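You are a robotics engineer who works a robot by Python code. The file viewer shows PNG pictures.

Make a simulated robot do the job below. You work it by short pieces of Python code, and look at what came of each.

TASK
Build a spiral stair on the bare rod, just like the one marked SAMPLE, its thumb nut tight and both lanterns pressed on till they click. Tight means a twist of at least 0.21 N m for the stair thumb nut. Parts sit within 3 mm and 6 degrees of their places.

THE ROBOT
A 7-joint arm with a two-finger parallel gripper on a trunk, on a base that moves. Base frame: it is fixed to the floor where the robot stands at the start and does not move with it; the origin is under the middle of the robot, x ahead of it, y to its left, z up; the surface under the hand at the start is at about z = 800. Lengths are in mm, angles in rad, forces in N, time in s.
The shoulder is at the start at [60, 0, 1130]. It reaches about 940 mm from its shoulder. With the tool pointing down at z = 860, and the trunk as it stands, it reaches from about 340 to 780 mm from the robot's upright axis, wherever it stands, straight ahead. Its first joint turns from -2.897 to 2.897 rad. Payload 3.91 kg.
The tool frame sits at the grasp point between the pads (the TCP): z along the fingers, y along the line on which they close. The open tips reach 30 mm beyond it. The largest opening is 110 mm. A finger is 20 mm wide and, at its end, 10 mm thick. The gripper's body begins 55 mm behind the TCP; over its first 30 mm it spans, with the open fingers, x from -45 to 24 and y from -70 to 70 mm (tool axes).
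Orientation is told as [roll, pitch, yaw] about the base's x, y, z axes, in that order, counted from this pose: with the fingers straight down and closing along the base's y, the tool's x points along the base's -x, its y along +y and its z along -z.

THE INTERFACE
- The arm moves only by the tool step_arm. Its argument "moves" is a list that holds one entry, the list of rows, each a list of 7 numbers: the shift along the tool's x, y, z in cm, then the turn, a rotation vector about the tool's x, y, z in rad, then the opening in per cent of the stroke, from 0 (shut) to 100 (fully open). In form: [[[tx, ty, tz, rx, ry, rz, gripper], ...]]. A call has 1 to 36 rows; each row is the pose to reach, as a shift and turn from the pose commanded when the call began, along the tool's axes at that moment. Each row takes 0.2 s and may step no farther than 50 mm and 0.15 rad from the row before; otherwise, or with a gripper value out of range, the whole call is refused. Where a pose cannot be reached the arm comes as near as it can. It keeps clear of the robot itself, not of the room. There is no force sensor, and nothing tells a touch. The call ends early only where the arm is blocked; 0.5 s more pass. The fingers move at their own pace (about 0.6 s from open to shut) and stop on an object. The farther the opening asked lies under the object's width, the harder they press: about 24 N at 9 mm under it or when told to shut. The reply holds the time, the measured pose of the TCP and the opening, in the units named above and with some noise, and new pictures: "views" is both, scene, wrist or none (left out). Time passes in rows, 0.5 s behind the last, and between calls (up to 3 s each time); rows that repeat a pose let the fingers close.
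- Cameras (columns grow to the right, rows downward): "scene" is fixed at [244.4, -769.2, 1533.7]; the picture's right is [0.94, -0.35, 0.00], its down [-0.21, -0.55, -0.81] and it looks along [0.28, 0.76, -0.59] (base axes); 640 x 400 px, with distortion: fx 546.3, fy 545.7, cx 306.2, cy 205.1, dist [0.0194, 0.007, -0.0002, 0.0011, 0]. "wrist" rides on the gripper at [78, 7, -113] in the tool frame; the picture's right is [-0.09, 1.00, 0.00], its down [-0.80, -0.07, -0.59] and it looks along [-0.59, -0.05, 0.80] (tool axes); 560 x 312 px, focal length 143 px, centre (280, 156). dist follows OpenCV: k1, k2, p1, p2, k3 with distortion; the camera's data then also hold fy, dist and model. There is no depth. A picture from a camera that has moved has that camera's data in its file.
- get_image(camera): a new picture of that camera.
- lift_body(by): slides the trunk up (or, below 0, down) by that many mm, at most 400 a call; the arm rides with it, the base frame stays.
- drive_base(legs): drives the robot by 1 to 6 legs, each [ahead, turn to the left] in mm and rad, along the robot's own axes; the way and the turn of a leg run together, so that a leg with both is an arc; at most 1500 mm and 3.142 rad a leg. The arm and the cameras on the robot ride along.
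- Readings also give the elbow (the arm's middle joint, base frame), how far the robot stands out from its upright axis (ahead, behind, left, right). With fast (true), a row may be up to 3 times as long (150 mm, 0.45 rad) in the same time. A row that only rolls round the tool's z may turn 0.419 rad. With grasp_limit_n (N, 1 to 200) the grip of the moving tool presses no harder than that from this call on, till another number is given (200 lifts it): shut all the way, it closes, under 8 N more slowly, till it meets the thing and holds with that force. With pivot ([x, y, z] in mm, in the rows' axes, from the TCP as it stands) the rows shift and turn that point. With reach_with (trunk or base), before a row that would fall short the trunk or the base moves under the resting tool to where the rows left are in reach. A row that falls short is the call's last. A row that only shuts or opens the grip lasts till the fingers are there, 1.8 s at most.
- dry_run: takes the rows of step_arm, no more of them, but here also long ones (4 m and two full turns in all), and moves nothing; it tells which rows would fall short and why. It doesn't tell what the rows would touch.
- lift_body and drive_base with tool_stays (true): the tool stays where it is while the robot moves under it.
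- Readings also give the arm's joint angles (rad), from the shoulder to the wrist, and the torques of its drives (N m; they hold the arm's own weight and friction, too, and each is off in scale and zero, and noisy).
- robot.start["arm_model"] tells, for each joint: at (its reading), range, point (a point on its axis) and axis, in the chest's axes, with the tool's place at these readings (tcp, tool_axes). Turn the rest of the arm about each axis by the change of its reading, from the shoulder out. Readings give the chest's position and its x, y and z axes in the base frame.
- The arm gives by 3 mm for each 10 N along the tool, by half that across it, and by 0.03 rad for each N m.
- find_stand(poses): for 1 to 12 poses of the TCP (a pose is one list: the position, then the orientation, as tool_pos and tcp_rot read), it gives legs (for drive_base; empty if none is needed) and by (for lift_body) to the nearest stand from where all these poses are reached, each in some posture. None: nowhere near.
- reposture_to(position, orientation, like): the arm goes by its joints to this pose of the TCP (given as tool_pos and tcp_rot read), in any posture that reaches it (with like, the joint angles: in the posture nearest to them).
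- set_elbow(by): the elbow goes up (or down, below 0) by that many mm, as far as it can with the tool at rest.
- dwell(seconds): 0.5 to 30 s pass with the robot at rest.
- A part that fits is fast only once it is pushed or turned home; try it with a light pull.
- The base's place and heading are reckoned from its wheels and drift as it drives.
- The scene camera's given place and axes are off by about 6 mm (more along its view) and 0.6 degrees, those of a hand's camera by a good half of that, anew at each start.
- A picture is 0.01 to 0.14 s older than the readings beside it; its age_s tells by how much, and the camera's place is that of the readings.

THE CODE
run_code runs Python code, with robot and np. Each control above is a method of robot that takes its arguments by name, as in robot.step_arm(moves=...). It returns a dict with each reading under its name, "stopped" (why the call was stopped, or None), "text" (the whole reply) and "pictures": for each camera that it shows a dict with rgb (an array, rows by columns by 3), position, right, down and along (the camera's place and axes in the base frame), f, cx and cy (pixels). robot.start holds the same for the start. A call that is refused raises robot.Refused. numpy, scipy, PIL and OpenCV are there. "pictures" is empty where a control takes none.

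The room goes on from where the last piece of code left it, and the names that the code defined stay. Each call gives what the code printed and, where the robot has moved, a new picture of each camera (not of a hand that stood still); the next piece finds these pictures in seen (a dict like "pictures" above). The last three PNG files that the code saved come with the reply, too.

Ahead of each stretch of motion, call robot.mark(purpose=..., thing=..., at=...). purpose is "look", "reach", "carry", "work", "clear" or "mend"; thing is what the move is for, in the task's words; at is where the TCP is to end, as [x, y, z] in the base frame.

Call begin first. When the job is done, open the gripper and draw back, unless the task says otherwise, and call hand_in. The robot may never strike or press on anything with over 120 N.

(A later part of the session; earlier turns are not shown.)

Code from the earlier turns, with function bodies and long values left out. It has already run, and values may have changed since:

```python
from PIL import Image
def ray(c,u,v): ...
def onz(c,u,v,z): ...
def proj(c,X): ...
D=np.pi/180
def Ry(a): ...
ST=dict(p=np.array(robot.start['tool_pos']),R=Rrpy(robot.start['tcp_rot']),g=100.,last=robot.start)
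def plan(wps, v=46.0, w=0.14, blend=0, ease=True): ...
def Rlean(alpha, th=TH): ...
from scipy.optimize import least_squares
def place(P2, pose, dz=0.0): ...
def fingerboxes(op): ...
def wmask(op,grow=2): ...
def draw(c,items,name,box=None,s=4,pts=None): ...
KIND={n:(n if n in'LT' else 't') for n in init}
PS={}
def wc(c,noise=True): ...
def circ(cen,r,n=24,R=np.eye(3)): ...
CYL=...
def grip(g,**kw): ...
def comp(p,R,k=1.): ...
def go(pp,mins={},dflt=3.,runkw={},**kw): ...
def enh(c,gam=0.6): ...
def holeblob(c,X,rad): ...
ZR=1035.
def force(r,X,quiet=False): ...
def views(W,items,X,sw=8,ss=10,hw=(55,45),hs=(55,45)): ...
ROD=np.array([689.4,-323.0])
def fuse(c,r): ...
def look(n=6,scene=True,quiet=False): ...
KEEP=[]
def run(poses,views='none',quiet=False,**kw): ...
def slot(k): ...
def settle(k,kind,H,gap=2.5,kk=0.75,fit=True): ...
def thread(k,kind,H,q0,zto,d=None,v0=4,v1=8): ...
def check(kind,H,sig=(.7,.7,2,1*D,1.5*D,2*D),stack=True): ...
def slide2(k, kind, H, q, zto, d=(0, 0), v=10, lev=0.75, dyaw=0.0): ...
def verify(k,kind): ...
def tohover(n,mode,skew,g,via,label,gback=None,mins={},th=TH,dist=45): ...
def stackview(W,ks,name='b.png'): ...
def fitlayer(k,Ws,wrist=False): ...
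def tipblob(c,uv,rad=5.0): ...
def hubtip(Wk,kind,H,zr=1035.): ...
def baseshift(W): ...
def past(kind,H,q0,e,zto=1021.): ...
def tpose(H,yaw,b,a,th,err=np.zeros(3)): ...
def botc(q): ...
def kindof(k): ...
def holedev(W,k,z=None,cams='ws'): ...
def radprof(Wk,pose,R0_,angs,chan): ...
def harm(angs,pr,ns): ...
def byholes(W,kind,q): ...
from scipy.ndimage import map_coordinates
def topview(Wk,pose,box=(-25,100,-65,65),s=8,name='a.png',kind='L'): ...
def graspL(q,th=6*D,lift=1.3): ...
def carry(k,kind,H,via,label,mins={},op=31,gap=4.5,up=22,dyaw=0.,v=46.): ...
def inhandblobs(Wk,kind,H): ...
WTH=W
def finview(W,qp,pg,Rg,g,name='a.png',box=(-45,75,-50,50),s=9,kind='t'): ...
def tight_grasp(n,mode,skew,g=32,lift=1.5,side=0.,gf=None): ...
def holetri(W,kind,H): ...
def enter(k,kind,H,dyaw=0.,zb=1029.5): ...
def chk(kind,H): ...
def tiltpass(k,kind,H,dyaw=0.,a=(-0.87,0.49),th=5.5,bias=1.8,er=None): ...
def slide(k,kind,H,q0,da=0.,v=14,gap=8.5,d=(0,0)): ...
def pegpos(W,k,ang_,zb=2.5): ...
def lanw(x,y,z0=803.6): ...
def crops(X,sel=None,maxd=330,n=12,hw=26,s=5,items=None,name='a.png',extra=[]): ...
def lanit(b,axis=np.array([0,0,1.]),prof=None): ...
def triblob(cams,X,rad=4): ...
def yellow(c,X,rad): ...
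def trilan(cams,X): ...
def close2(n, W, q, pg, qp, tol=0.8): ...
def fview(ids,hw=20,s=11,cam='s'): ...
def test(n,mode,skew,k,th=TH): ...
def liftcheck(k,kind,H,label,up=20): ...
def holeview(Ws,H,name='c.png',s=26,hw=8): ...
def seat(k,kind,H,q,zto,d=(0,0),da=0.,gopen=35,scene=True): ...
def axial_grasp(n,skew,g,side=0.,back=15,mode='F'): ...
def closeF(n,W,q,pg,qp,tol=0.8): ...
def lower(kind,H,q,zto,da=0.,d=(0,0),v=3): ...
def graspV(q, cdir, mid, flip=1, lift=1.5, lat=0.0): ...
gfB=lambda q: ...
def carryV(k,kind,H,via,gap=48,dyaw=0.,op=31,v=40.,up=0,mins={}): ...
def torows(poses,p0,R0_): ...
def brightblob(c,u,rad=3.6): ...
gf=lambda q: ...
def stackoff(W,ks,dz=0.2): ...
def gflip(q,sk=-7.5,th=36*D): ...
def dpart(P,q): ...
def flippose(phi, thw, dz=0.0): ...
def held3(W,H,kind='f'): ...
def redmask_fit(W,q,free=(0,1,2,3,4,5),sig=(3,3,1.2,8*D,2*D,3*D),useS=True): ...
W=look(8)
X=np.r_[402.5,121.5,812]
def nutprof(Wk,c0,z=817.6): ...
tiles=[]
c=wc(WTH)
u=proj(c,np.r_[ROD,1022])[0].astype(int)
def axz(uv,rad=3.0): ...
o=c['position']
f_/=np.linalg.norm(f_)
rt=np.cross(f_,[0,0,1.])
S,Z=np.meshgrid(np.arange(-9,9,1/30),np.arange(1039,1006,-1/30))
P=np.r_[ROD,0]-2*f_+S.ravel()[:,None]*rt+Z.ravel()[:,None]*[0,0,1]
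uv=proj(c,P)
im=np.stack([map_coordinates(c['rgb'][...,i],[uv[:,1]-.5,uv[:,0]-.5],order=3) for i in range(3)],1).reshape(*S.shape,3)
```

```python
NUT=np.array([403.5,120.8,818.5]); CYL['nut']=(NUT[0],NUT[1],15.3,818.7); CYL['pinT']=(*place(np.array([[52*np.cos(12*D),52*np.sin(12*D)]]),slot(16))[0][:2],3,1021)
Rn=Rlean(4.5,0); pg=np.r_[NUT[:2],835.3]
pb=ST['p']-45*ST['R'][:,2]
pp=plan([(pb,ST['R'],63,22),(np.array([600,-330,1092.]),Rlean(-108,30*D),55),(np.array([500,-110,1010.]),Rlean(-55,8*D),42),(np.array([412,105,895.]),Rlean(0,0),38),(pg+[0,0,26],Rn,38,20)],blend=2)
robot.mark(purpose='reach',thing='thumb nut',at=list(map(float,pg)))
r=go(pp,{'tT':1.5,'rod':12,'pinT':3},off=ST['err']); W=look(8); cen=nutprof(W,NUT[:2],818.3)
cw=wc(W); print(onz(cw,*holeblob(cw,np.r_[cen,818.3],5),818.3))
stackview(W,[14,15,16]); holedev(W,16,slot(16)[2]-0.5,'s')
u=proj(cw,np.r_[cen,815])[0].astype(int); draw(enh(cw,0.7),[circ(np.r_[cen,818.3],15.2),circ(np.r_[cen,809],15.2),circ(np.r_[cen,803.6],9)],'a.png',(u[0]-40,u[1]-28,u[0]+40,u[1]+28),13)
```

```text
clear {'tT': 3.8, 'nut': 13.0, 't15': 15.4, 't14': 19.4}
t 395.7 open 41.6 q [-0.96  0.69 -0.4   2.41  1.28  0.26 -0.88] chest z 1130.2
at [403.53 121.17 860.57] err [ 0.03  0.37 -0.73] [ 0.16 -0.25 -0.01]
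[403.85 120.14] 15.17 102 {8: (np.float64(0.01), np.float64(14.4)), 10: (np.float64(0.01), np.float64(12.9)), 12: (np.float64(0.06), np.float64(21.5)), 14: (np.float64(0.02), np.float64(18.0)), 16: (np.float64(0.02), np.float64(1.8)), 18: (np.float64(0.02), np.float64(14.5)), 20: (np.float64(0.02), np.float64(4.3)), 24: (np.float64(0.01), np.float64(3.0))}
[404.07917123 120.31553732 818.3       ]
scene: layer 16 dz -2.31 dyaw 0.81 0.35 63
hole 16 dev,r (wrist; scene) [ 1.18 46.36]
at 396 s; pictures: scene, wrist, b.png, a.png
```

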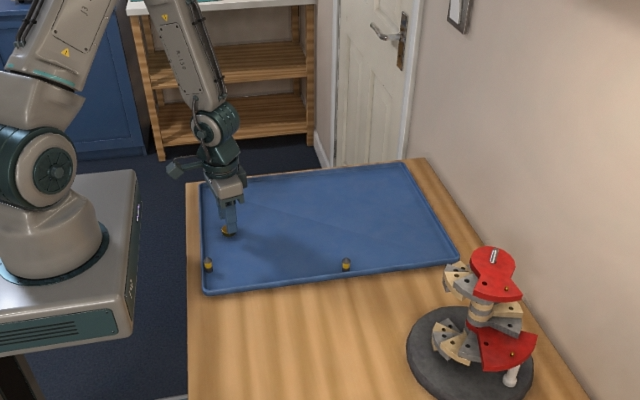

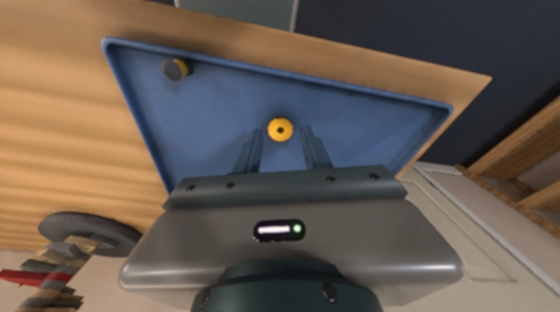

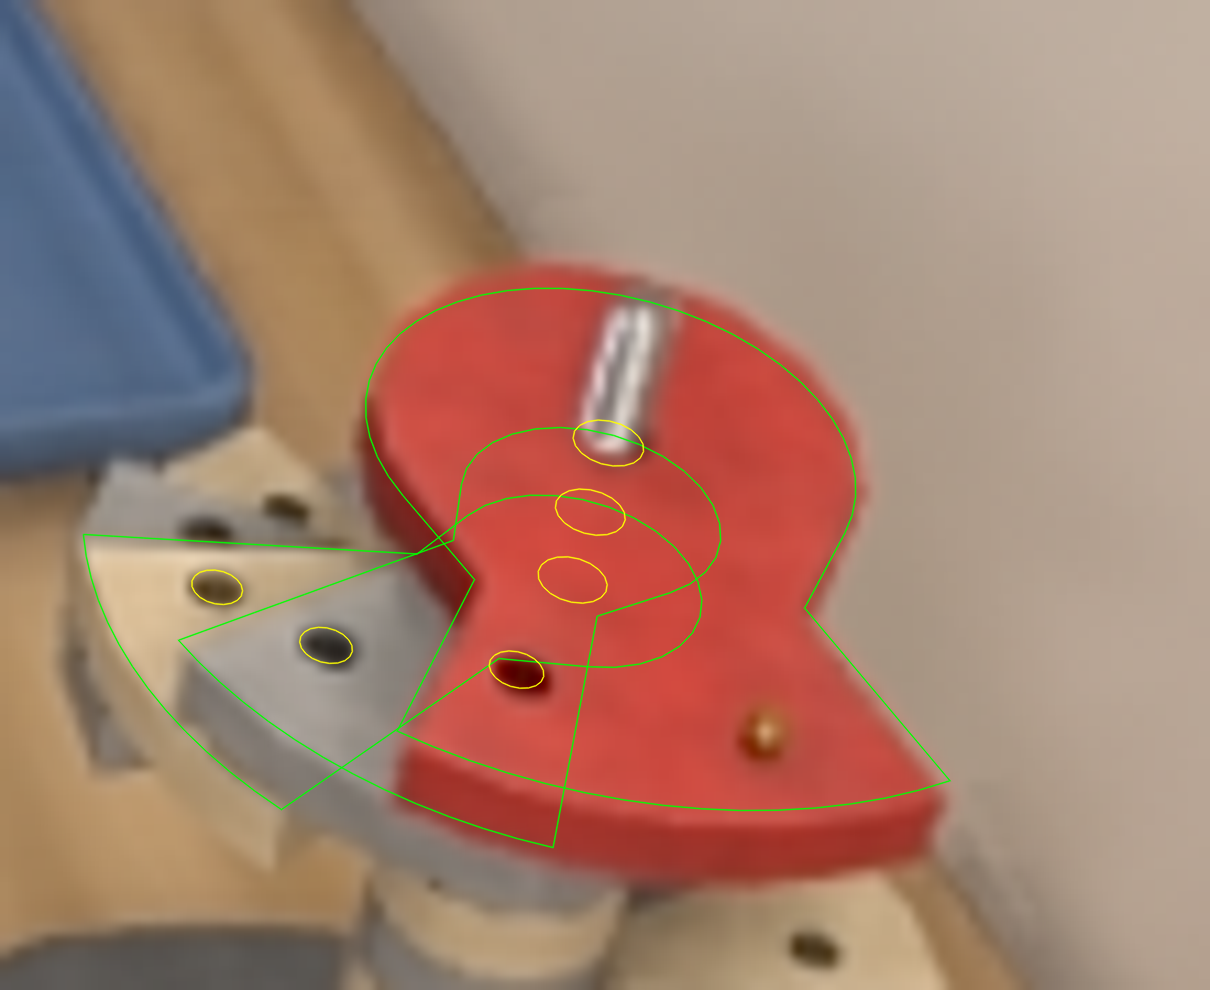

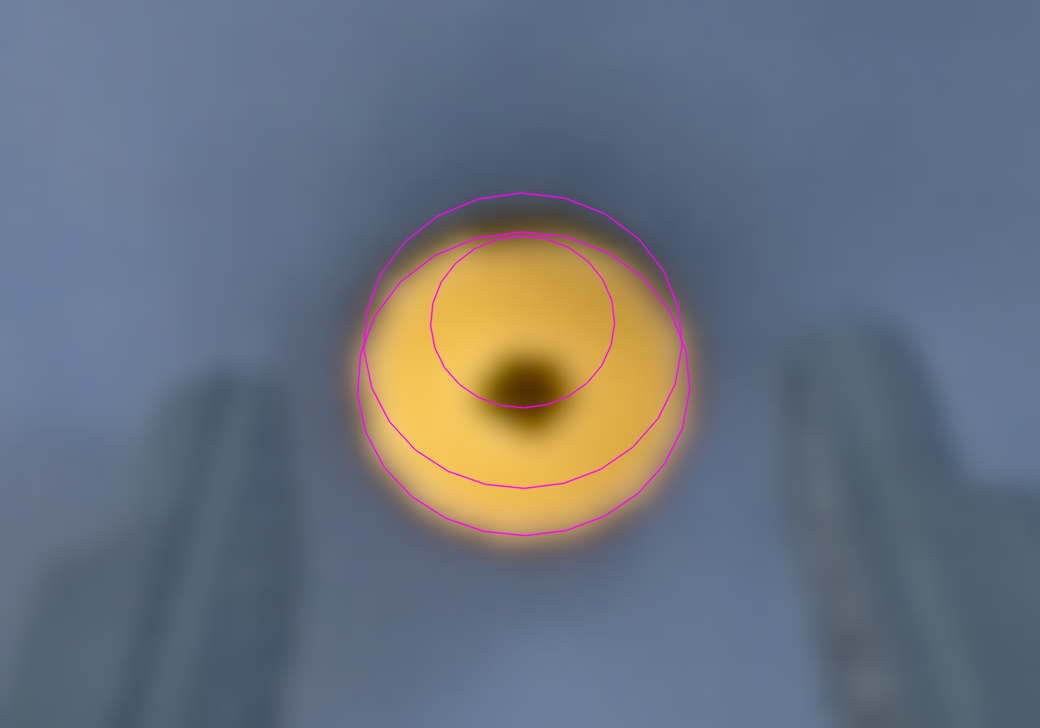

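```python
X0=np.r_[404.05,120.3,818.3]; cams=[(wc(W),5)]+[(wc(KEEP[i]['scene']),2.6) for i in(-2,-3,-4)]+[(wc(KEEP[i]),3.5) for i in(171,172)]
ob=[(c,holeblob(c,X0,rad)) for c,rad in cams]
s=least_squares(lambda X:np.concatenate([proj(c,X)[0]-u for c,u in ob]),X0); print(s.x,s.fun.round(1))
ZN=float(np.clip(s.x[2],817.5,819.2)); P=onz(cw,*ob[0][1],ZN); NUT=P; print(NUT)
pg=np.r_[NUT[:2],835.3]; Rn=Rlean(5.2,0); ST['err']=ST['err']*0.6; pc,Rc=comp(pg,Rn)
r=go(plan([(pc+[0,0,14],Rc,38,14),(pc,Rc,38,7)],blend=0.8),{'floor':1,'nut':1},off=ST['err']); W=look(8); cw=wc(W); force(r,pg)
cen=nutprof(W,NUT[:2],ZN); P=onz(cw,*holeblob(cw,np.r_[cen,ZN],5.5),ZN); print(P,'in tool',(W['R'].T@(P-W['p'])).round(2))
```

```text
[403.72162904 120.90806394 818.82487305] [ 0.5 -0.1 -0.  -0.1 -0.  -0.1 -0.  -0.1  0.1  0.3  0.   0.4]
[403.82034368 120.31432583 818.82487305]
clear {'floor': 1.6, 'nut': 5.1}
t 397.0 open 41.6 q [-0.87  0.75 -0.3   2.39  1.41  0.2  -1.03] chest z 1130.1
at [403.76 120.89 835.38] err [-0.04  0.8  -0.36] [0.04 0.09 0.31]
F on hand [0.  0.1 0.3] dtau [ 0.3  -0.01  0.16  0.13  0.11 -0.01 -0.02]
[404.05 119.82] 15.2 78 {8: (np.float64(0.05), np.float64(22.0)), 10: (np.float64(0.03), np.float64(12.6)), 12: (np.float64(0.09), np.float64(21.5)), 14: (np.float64(0.05), np.float64(16.0)), 16: (np.float64(0.03), np.float64(10.0)), 18: (np.float64(0.05), np.float64(0.1)), 20: (np.float64(0.01), np.float64(4.1)), 24: (np.float64(0.02), np.float64(1.5))}
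[404.34417734 119.88852488 818.82487305] in tool [-0.58 -1.03 16.55]
at 397 s; pictures: scene, wrist
```

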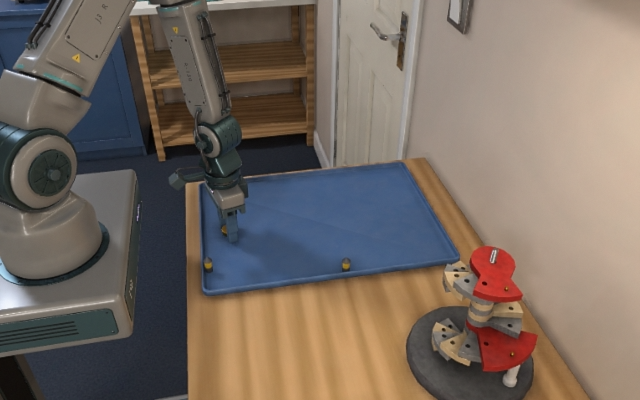

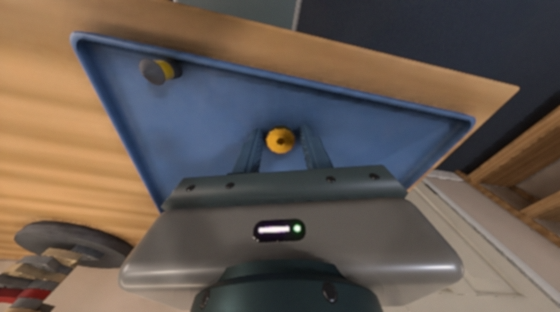

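```python
p=ST['p']+[0.45,-0.8,0]
r=run([(p,ST['R'],38),(p,ST['R'],0)]); W=look(8); cw=wc(W); op=W['op']
cen=nutprof(W,P[:2],ZN); P=onz(cw,*holeblob(cw,np.r_[cen,ZN],5.5),ZN); HN=W['R'].T@(P-W['p']); print('hole in tool',HN.round(2),'rim',(W['R'].T@(np.r_[cen,ZN]-W['p'])).round(2)); WN0=W
assert 27<op<31
del CYL['nut']
nutcloud=np.vstack([circ(np.array([0,0,z]),r_) for z,r_ in((16.5,15.3),(26,15.3),(31.8,9))])
Rr=Rlean(112,0); pa=np.r_[ROD+[0,-0.15],1035+48+31.8]
pp=plan([(ST['p']+[2,-1,13],ST['R'],0,8),(np.array([560,35,858.]),Rlean(35,0),0,26),(np.array([660,-50,925.]),Rlean(62,0),0),(np.array([684,-225,1108.]),Rlean(100,0),0),(pa,Rr,0,24)],blend=2,v=30)
robot.mark(purpose='carry',thing='thumb nut',at=[float(ROD[0]),float(ROD[1]),1066.8])
r=go(pp,{'floor':1},op=op,extra=nutcloud); W=look(8); cw=wc(W); print(W['op'])
def nutin(W,z=None):
    c=wc(W); X=W['p']+W['R']@HN; P=onz(c,*holeblob(c,X,5.5),X[2]); return W['R'].T@(P-W['p'])
print(nutin(W).round(2))
u=proj(cw,np.r_[ROD,1050])[0].astype(int); draw(enh(cw,0.8),[circ(np.r_[ROD,ZR],3),circ(W['p']+W['R']@HN,15.2),('T',slot(16))],'a.png',(u[0]-45,u[1]-40,u[0]+45,u[1]+35),12)
cs=wc(W['scene']); u=proj(cs,np.r_[ROD,1060])[0].astype(int); draw(enh(cs,0.8),[circ(np.r_[ROD,ZR],3),circ(W['p']+W['R']@HN,15.2),circ(W['p']+W['R']@(HN+[0,0,15.2]),9)],'b.png',(u[0]-35,u[1]-35,u[0]+35,u[1]+35),14)
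```

```text
t 397.7 open 27.4 q [-0.86  0.75 -0.3   2.39  1.41  0.21 -1.03] chest z 1130.1
at [403.59 119.45 835.81] err [-0.66  0.16  0.07] [0.06 0.14 0.3 ]
[404.03 119.31] 15.33 45 {8: (np.float64(0.08), np.float64(18.0)), 10: (np.float64(0.12), np.float64(17.0)), 12: (np.float64(0.1), np.float64(15.6)), 14: (np.float64(0.04), np.float64(14.3)), 16: (np.float64(0.01), np.float64(1.8)), 18: (np.float64(0.02), np.float64(1.5)), 20: (np.float64(0.01), np.float64(15.3)), 24: (np.float64(0.0), np.float64(11.5))}
hole in tool [-0.79 -0.04 16.98] rim [-0.54 -0.17 16.98]
clear {'floor': 3.1}
t 403.8 open 27.3 q [ 0.12  0.88 -0.46  0.93  0.35  1.39 -2.61] chest z 1129.4
at [ 689.45 -322.54 1114.38] err [ 0.05  0.61 -0.42] [-0.03 -0.03  0.12]
27.3
[ 0.57  0.12 16.98]
at 404 s; pictures: scene, wrist, a.png, b.png
```

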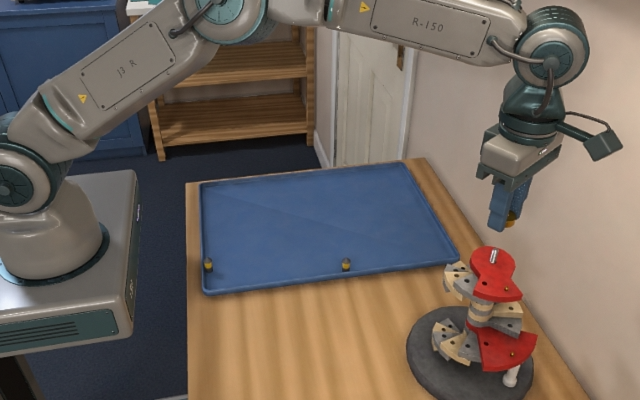

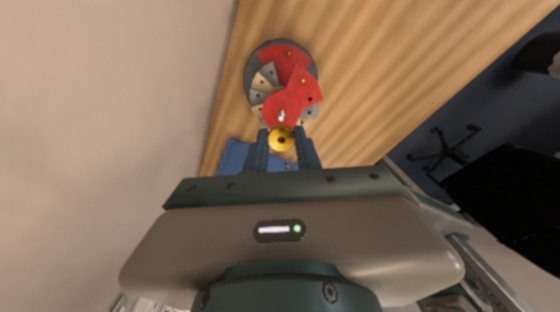

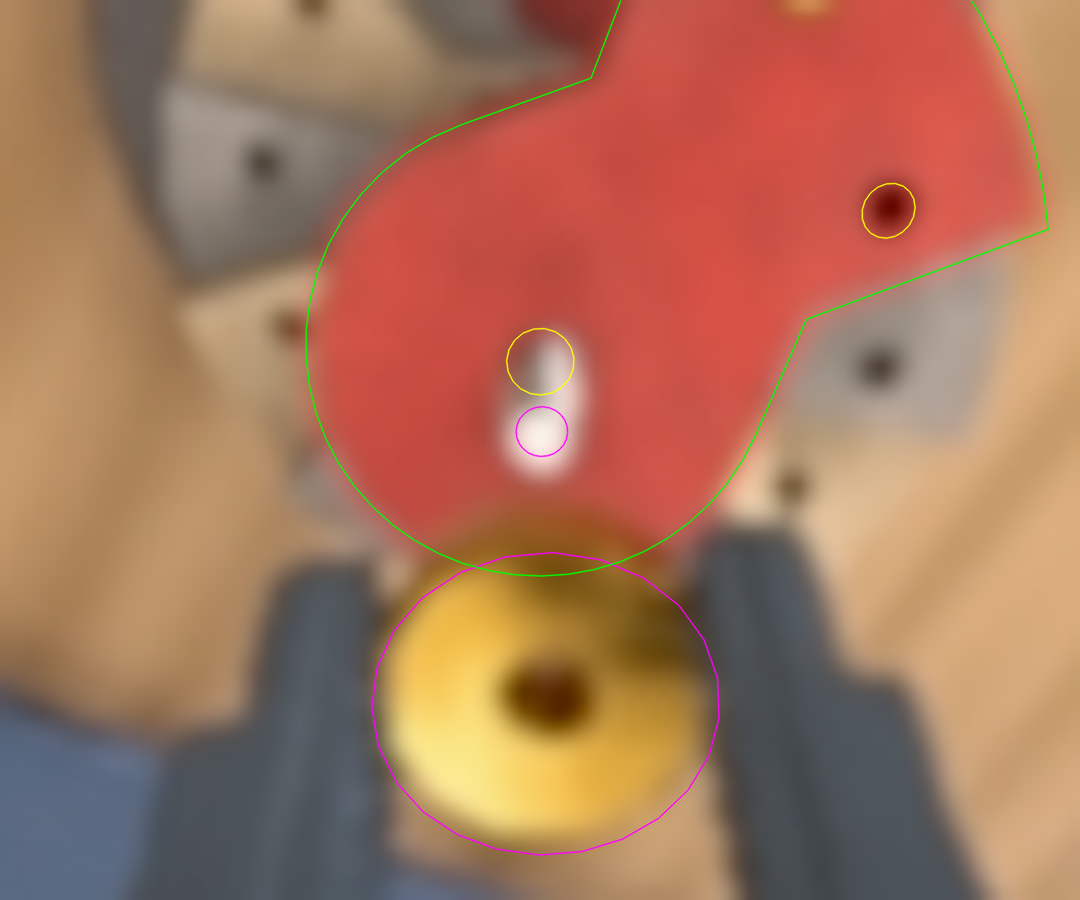

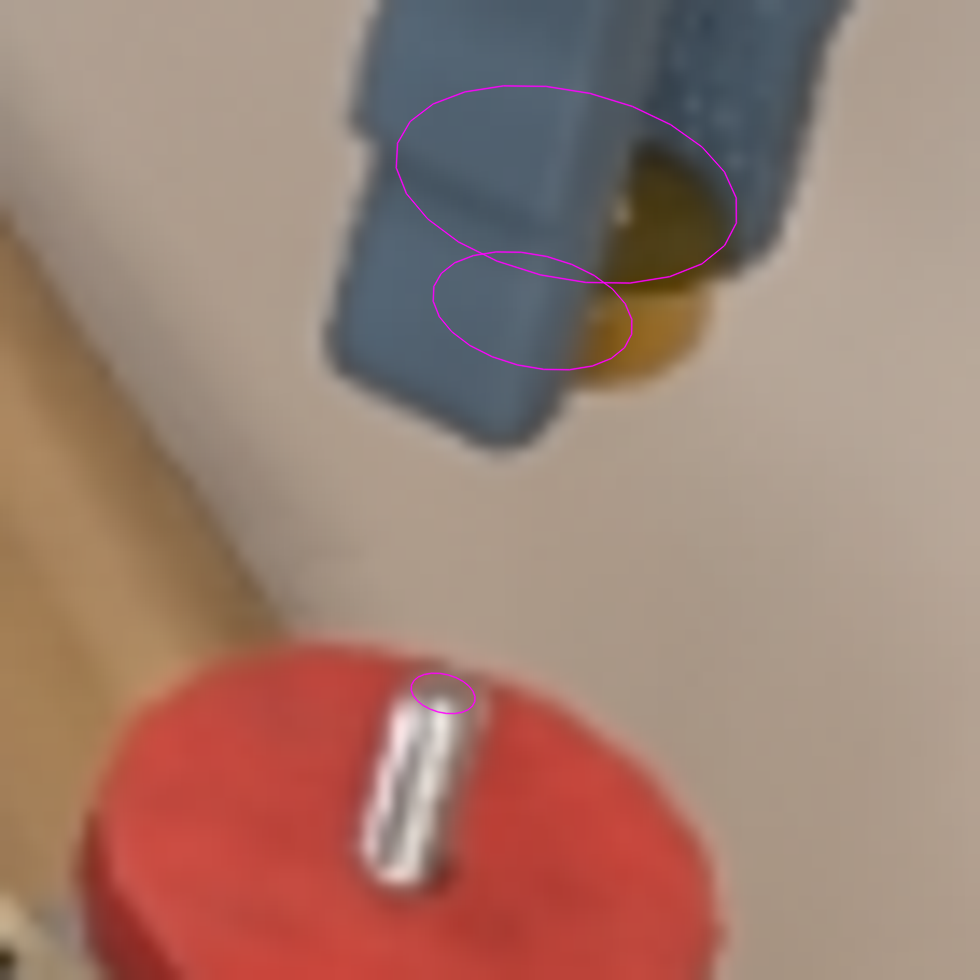

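```python
W=look(14); cw=wc(W); cs=wc(W['scene'])
def nutitems(W,hn,tilt=0.):
    Rt=W['R']@Ry(tilt); c0=W['p']+W['R']@(hn+[0,0,4.7]); a=np.arange(13)*30*D+15*D
    poly=lambda z,r_:np.c_[r_*np.cos(a),r_*np.sin(a),np.zeros(13)+z]@Rt.T+c0
    return [poly(-4.7,15),poly(4.7,15),poly(10.5,9),circ(c0+Rt@[0,0,-4.7],4,R=Rt)]
tiles=[]
for Wk in(WN0,W):
    draw(enh(wc(Wk),0.6),nutitems(Wk,np.array([-0.7,0,17.0]))[0:4:3],'a.png',(261,118,303,160),18); tiles.append(np.array(Image.open('a.png')))
Image.fromarray(np.hstack(tiles)).save('a.png')
u=proj(cs,W['p']+W['R']@[0,0,22])[0].astype(int); draw(enh(cs,0.7),nutitems(W,np.array([-0.7,0,17.0])),'b.png',(u[0]-18,u[1]-16,u[0]+18,u[1]+16),28)
draw(enh(cs,0.7),nutitems(W,np.array([-0.5,0,18.8]))+[x[[0,1,3,2]] for x in [(b@W['R'].T+W['p'])[1::2] for b in fingerboxes(W['op'])[0::2]]],'c.png',(u[0]-18,u[1]-16,u[0]+18,u[1]+16),28)
```

```text
at [ 689.45 -322.54 1114.38] err [ 0.05  0.61 -0.42] [-0.03 -0.03  0.12]
at 404 s; pictures: a.png, b.png, c.png
```

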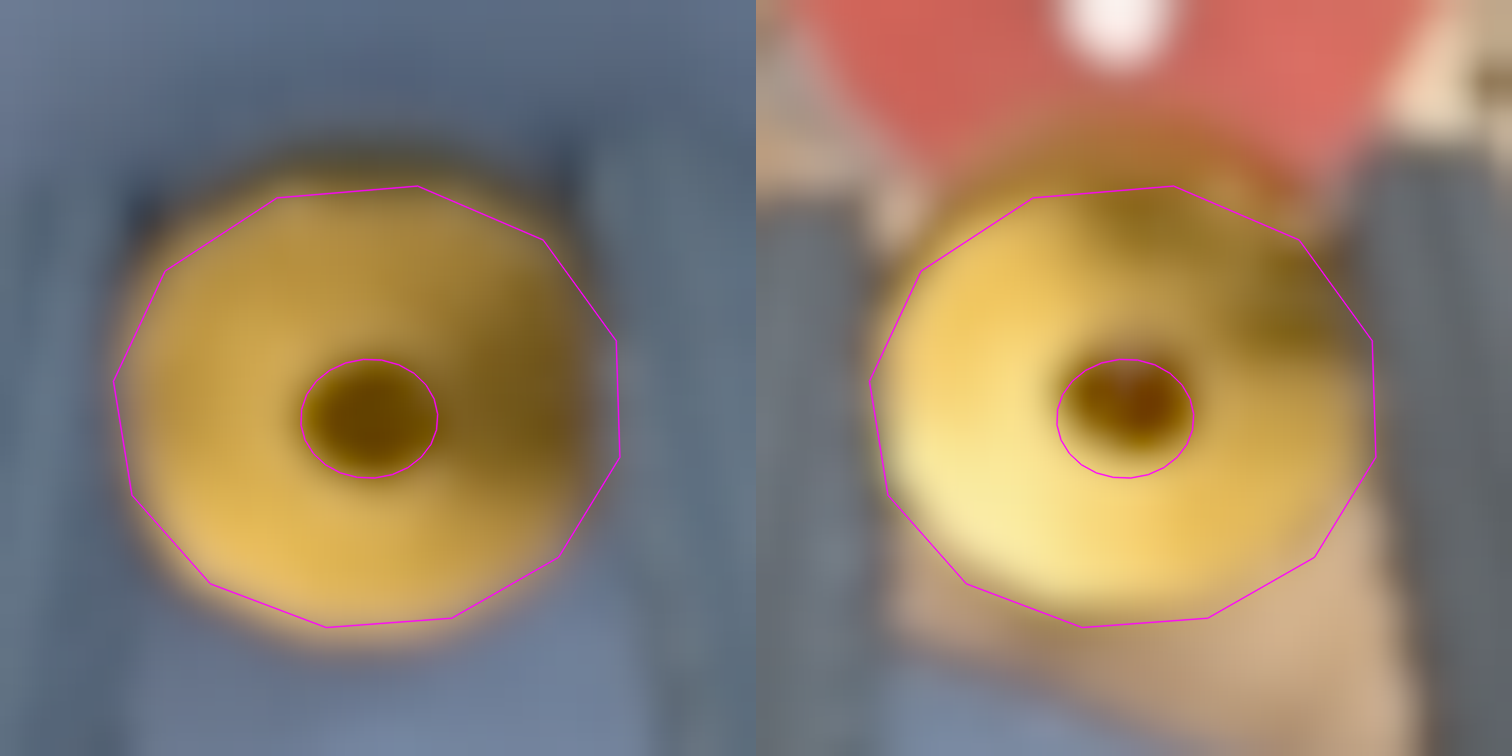

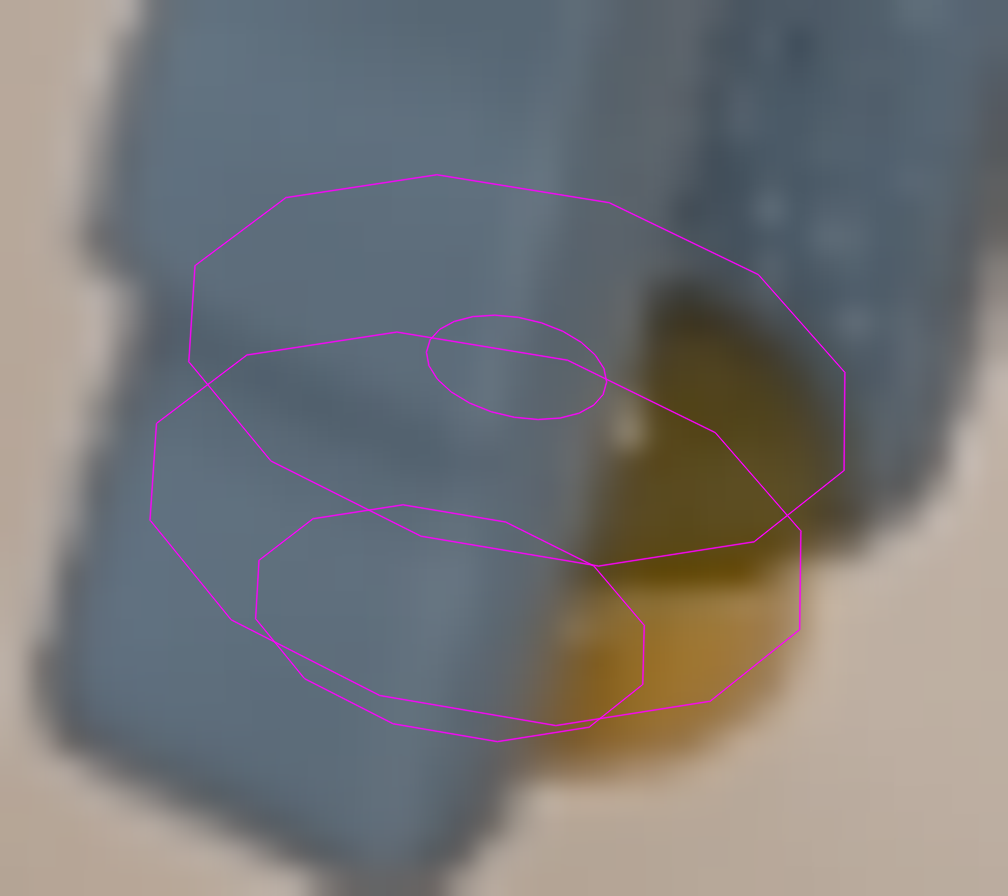

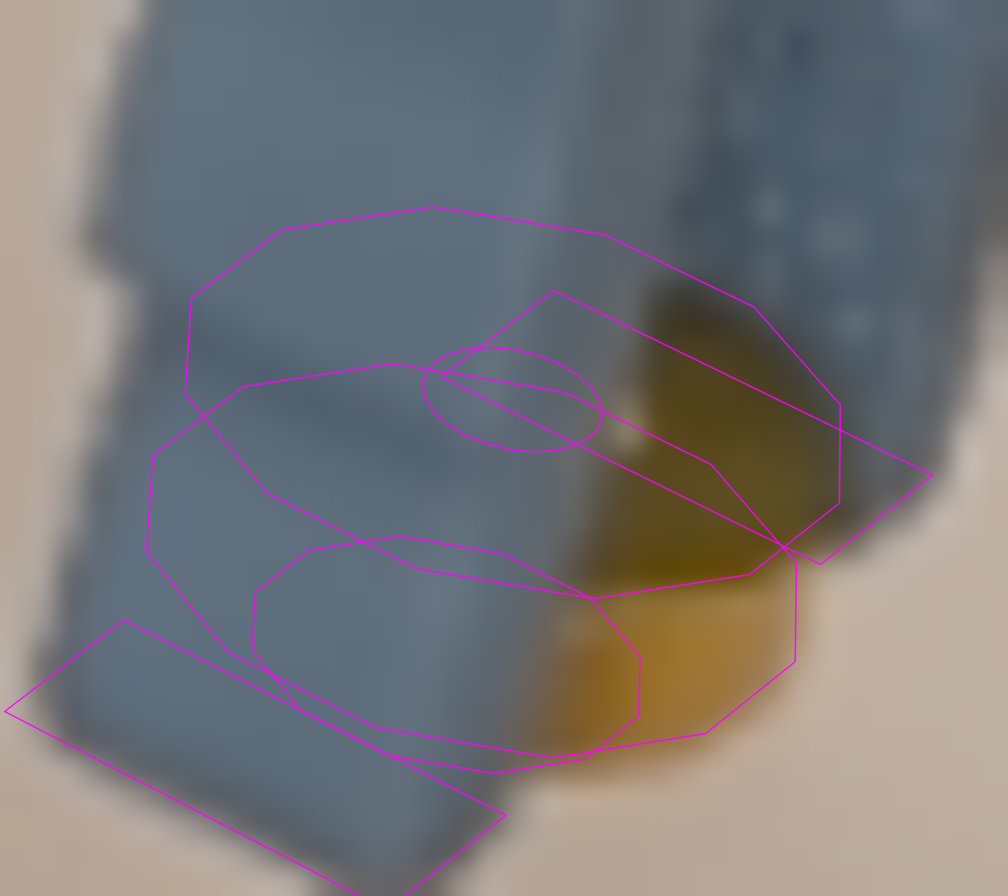

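```python
HN=np.array([-0.6,0,19.1]); AX=ROD+[-0.15,0.0]; al=112.
def nutpose(al,zb,ax=None,hn=None):   # tool pose for the nut's underside at height zb
    hn=HN if hn is None else hn; R=Rlean(al,0); return np.r_[AX if ax is None else ax,zb]-R@(hn+[0,0,15.2]),R
w=[(*nutpose(al,ZR+5),0,15),(*nutpose(al,ZR+1),0,3),(*nutpose(al,ZR-3),0,2)]
r=go(plan(w,blend=0.8),op=27.3,off=ST['err']); W=look(8); zb=(W['p']+W['R']@(HN+[0,0,15.2])); print('underside',(zb-np.r_[ROD,ZR]).round(2)); force(r,zb); print(nutin(W).round(2))
def nutview(W,hn=None):
    hn=HN if hn is None else hn; cw=wc(W); cs=wc(W['scene']); it=nutitems(W,hn)
    draw(enh(cw,0.7),[it[0],it[3]],'a.png',(251,108,313,166),13)
    u=proj(cs,np.r_[ROD,1030])[0].astype(int); draw(enh(cs,0.75),it[:3]+[circ(np.r_[ROD,ZR],3),circ(np.r_[ROD,1012],4)],'b.png',(u[0]-32,u[1]-26,u[0]+32,u[1]+24),16)
nutview(W)
```

```text
clear {'rod': 9.7}
t 405.5 open 27.3 q [ 0.12  0.9  -0.44  1.02  0.35  1.27 -2.62] chest z 1129.4
at [ 689.23 -322.56 1067.25] err [-0.24  1.    0.95] [-0.13 -0.26  0.06]
underside [-0.24  0.92 -2.05]
F on hand [ 1.9 -2.  -1.1] dtau [-0.78 -0.06  0.24 -0.02  0.04  0.69  0.06]
[-0.59  0.05 19.1 ]
at 406 s; pictures: scene, wrist, a.png, b.png
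```

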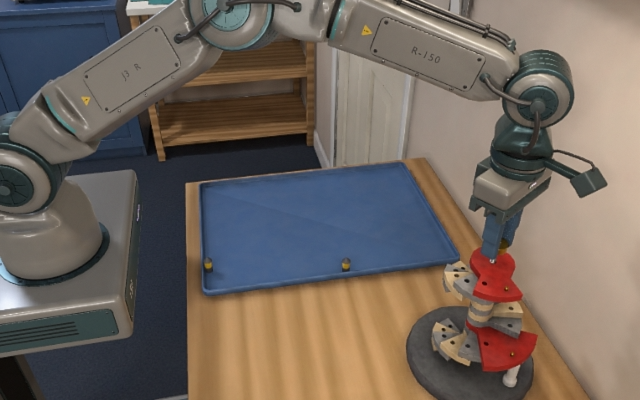

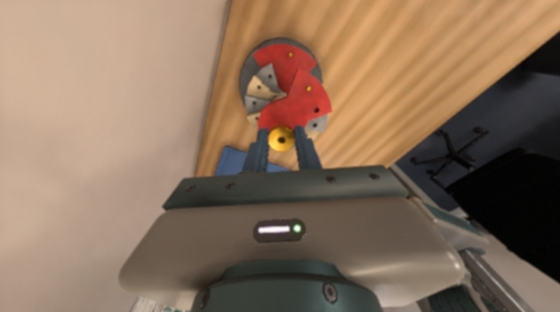

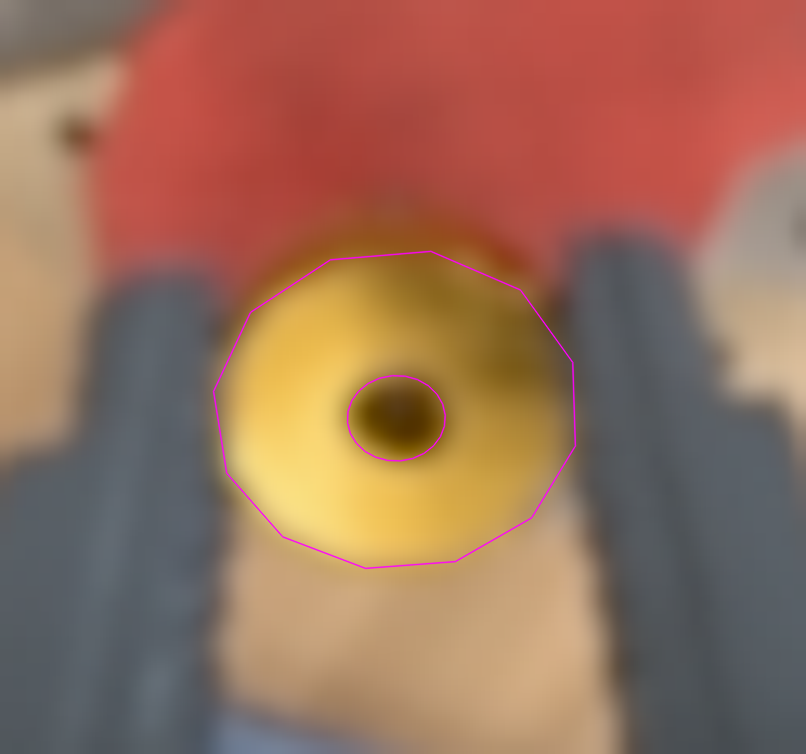

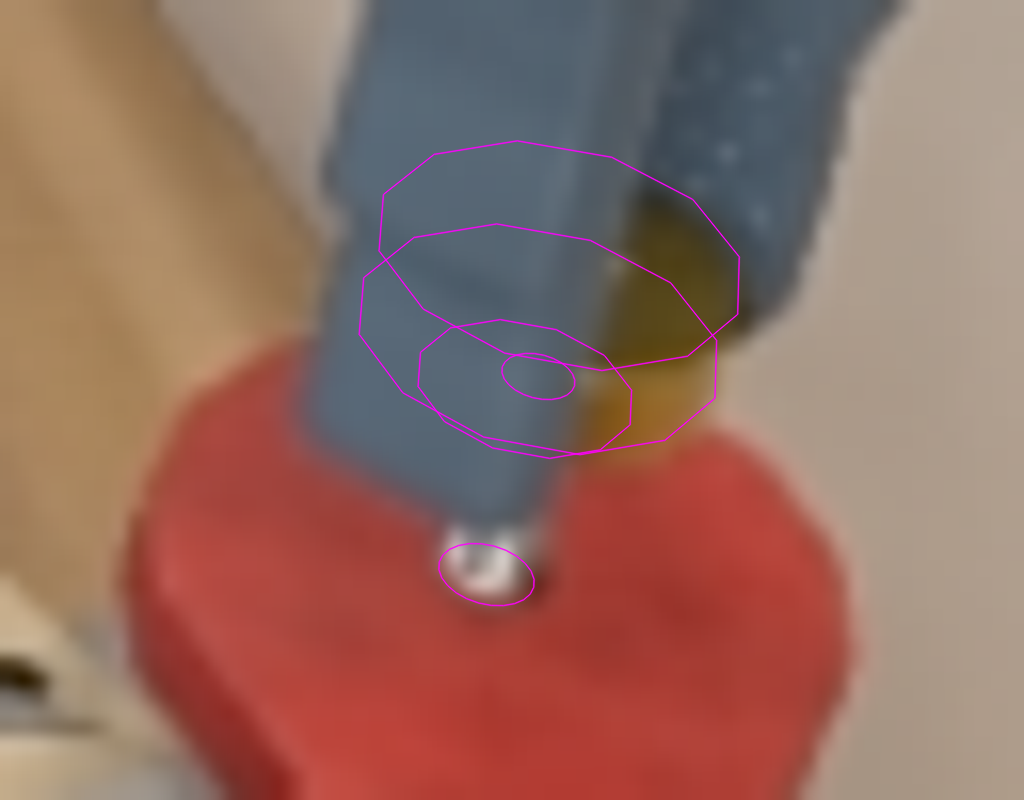

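```python
r=run(plan([(*nutpose(al,ZR-6.5),0,1.6)],blend=0.5)); W=look(8); zb=(W['p']+W['R']@(HN+[0,0,15.2])); print('underside',(zb-np.r_[ROD,ZR]).round(2)); force(r,zb); print(nutin(W).round(2))
```

```text
t 406.5 open 27.3 q [ 0.12  0.91 -0.43  1.02  0.35  1.27 -2.62] chest z 1129.4
at [ 689.5  -322.41 1063.01] err [0.02 1.15 0.21] [ 0.02 -0.06  0.1 ]
underside [-0.09  1.16 -6.29]
F on hand [-0.  -0.3  0.2] dtau [-0.05  0.35  0.25 -0.26  0.06  0.08  0.01]
[-0.48  0.03 19.1 ]
at 407 s; pictures: scene, wrist
```

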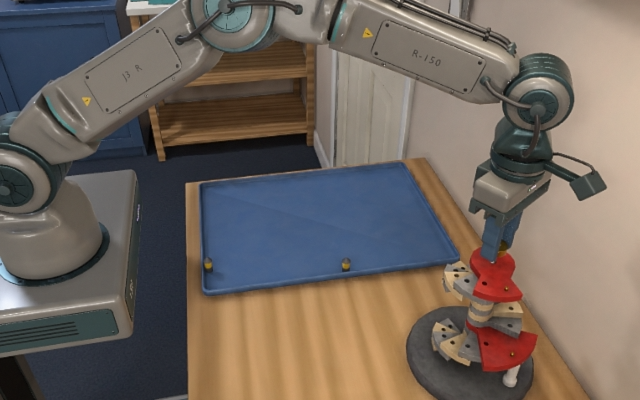

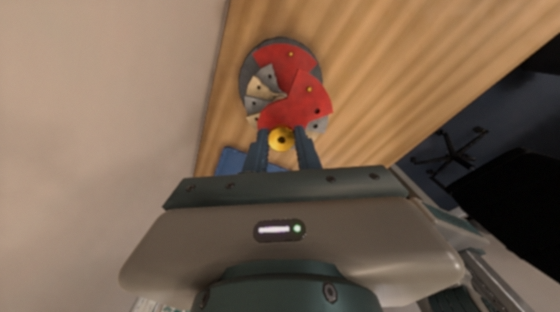

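```python
for dz in(11,15.5,20):
    r=run(plan([(*nutpose(al,ZR-dz),0,2.2)],blend=0.5),quiet=True); W=look(6,quiet=True); zb=(W['p']+W['R']@(HN+[0,0,15.2])); print(dz,'underside',(zb-np.r_[ROD,ZR]).round(2),nutin(W).round(2)); F=force(r,zb)
    if F[2]>2.5 or zb[2]-(ZR-dz)>2: break
nutview(W)
```

```text
11 underside [ -0.42   0.74 -11.35] [-2.39 -0.21 19.1 ]
F on hand [ 0.1 -0.1 -0.6] dtau [ 0.06 -0.56  0.07 -0.05  0.03  0.03  0.01]
15.5 underside [ -0.5    0.97 -15.71] [ 1.24 -1.28 19.1 ]
F on hand [ 0.3 -0.3 -0.9] dtau [ 0.1  -0.39  0.05 -0.35  0.06  0.13  0.03]
20 underside [ -0.46   0.38 -18.22] [ 1.79 -1.93 19.11]
F on hand [ 3.3 -2.1  1.7] dtau [-0.37  1.97  0.22  1.36 -0.14  0.98  0.05]
at 410 s; pictures: scene, wrist, a.png, b.png
```

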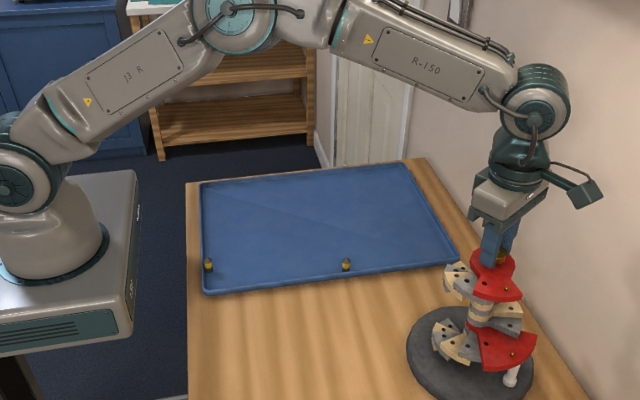

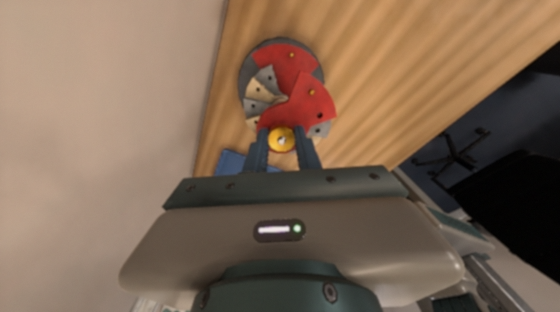

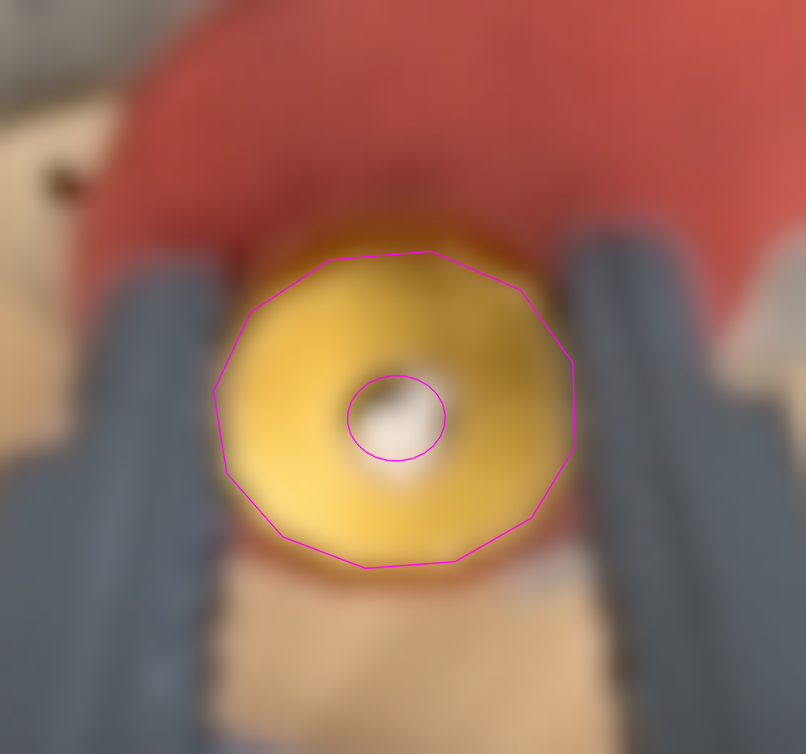

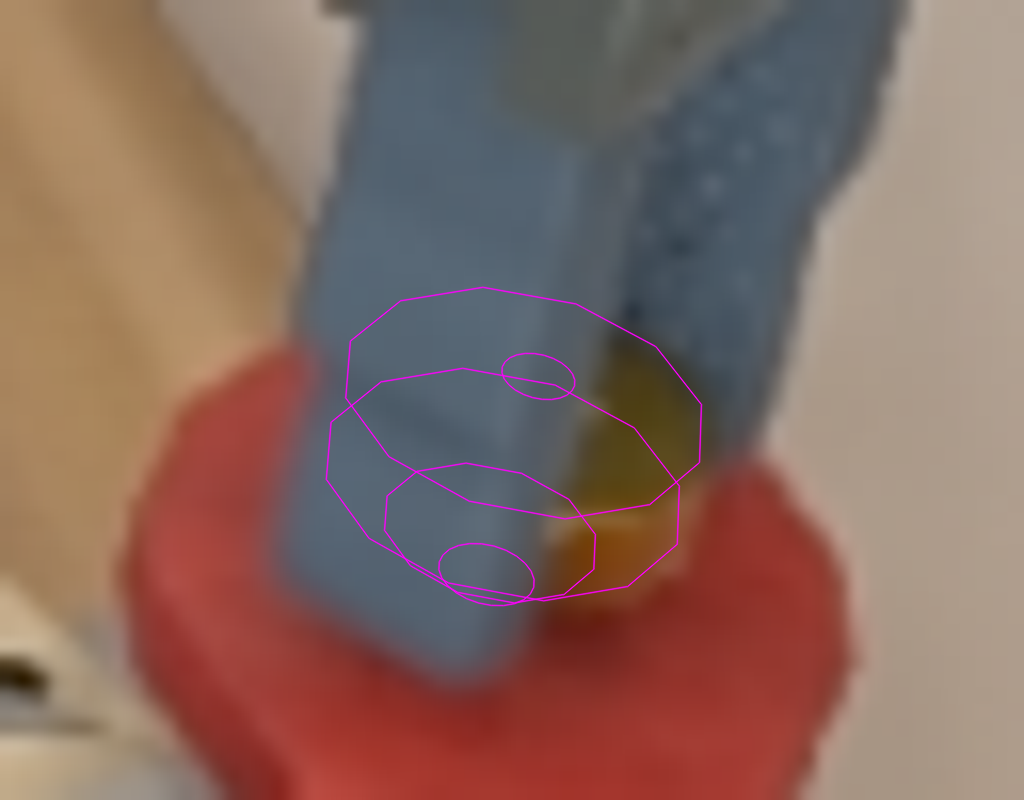

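```python
AX=ROD+[0.05,-0.25]
def turnposes(a0,a1,z0,pitch=1.25,step=0.145,hn=None,g=0):
    n_=int(np.ceil(abs(a1-a0)*D/step))+1; ts=np.clip((np.arange(1,n_+1)-0.5)/(n_-1),0,1); ts[-1]=1
    return [(*nutpose(a0+(a1-a0)*t,z0+pitch*(a1-a0)*t/360,hn=hn),g) for t in ts]
robot.mark(purpose='work',thing='thumb nut',at=[float(ROD[0]),float(ROD[1]),1045.6])
pp=turnposes(112,-50,ZR-20); zc=ZR-20+1.25*(-162)/360
r=go(pp,{'tT':1},op=27.3,off=ST['err']); W=look(6); zb=(W['p']+W['R']@(HN+[0,0,15.2])); print('underside',(zb-np.r_[ROD,ZR]).round(2)); F=force(r,zb); print(r['joint torques'][6]); nutview(W)
```

```text
clear {'tT': 9.2, 'rod': 9.3}
t 414.2 open 27.3 q [-0.09  1.06 -0.95  1.04  0.81  1.38  0.  ] chest z 1130.0
at [ 688.75 -321.21 1050.4 ] err [-0.31  1.58  1.66] [-0.12  0.04  0.  ]
underside [ -0.28   1.26 -18.9 ]
F on hand [-0.  -0.5  3. ] dtau [-0.4   1.9   0.66  0.98  0.15  0.08 -0.01]
-0.02
at 414 s; pictures: scene, wrist, a.png, b.png
```

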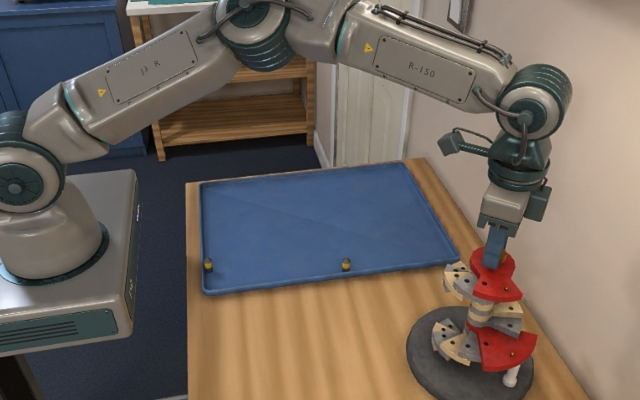

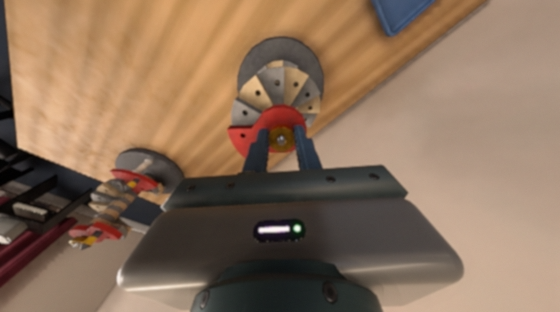

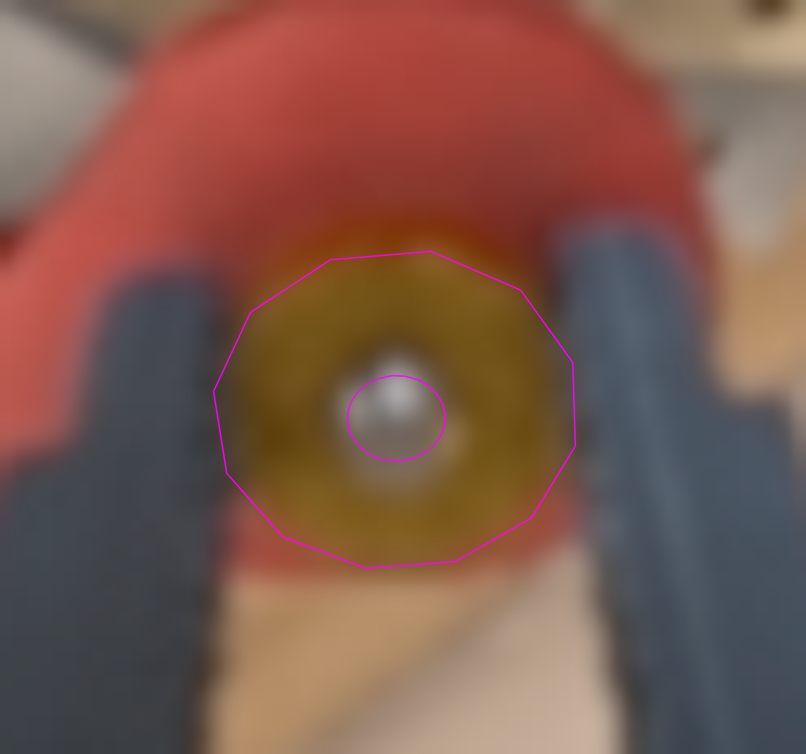

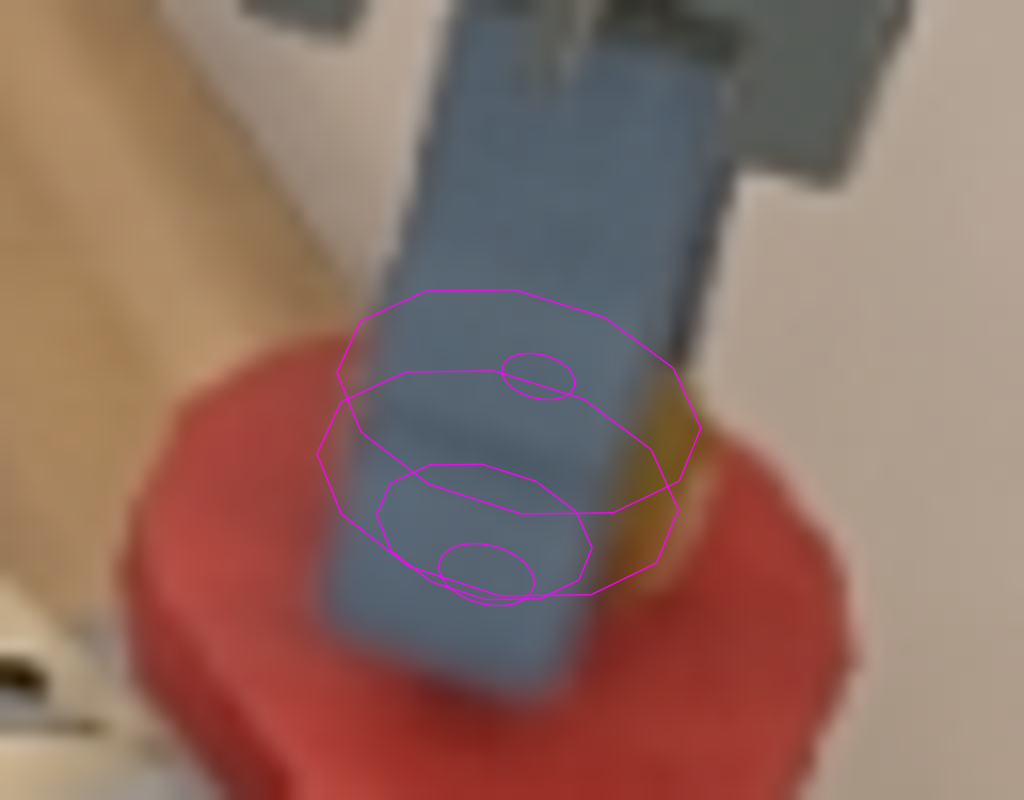

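```python
W=look(); nutview(W)
r=ST['last']; print(r['text'])
print(ST['p'],ST['g'])
Image.fromarray(np.clip(W['scene']['rgb'],0,255).astype(np.uint8)).resize((1280,800)).save('c.png')
print(robot.start['arm_model'])
```

```text
at [ 688.75 -321.21 1050.4 ] err [-0.31  1.58  1.66] [-0.12  0.04  0.  ]
t: 414.2
tool_pos: [688.3, -321.6, 1050.3]
tcp_rot: [-0.003, -0.003, -0.872]
opening: 27.3
joint angles: [-0.087, 1.061, -0.949, 1.038, 0.806, 1.379, 0.0]
joint torques: [-0.31, -20.77, -5.26, -4.07, 0.03, -0.04, -0.02]
elbow: [446.0, -73.0, 1296.8]
joints allow a turn about the tool's z of: [3.142, -3.316]
trunk travel left (down, up): [-575.0, 35.0]
robot x, y, heading: [41.9, -3.4, -0.174]
stands out: [741.0, 255.0, 258.0, 265.0]
chest position: [44.7, -3.2, 1130.0]
chest axes: [[0.9861, -0.1662, 0.0001], [0.1662, 0.9861, -0.0001], [-0.0001, 0.0001, 1.0]]
[ 689.06432743 -322.79037333 1048.7375    ] 0
{'at': [0.09023, 0.02129, -0.03002, 2.12668, 0.0007, 0.99362, -0.1206], 'range': [[-2.86234, 2.86234], [-1.46608, 2.05949], [-2.56563, 2.56563], [0.03491, 2.56563], [-2.86234, 2.86234], [-2.00713, 2.00713], [-3.00197, 3.00197]], 'point': [[60.0, -0.1, -159.9], [60.0, -0.1, 0.1], [62.4, -0.3, 114.0], [105.6, -5.4, 379.2], [219.2, -19.1, 349.7], [417.2, -43.1, 219.9], [417.2, -43.1, 149.9]], 'axis': [[0.0, 0.0001, -1.0], [0.09, 0.9959, 0.0001], [0.0212, -0.002, 0.9998], [0.1199, 0.9928, -0.0006], [0.8319, -0.1008, -0.5457], [0.1203, 0.9927, 0.0], [0.0, 0.0, -1.0]], 'slides': [False, False, False, False, False, False, False], 'tcp': [417.2, -43.1, 14.9], 'tool_axes': [[-1.0, 0.0, 0.0], [0.0, 1.0, 0.0], [0.0, 0.0, -1.0]]}
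at 414 s; pictures: a.png, b.png, c.png
```

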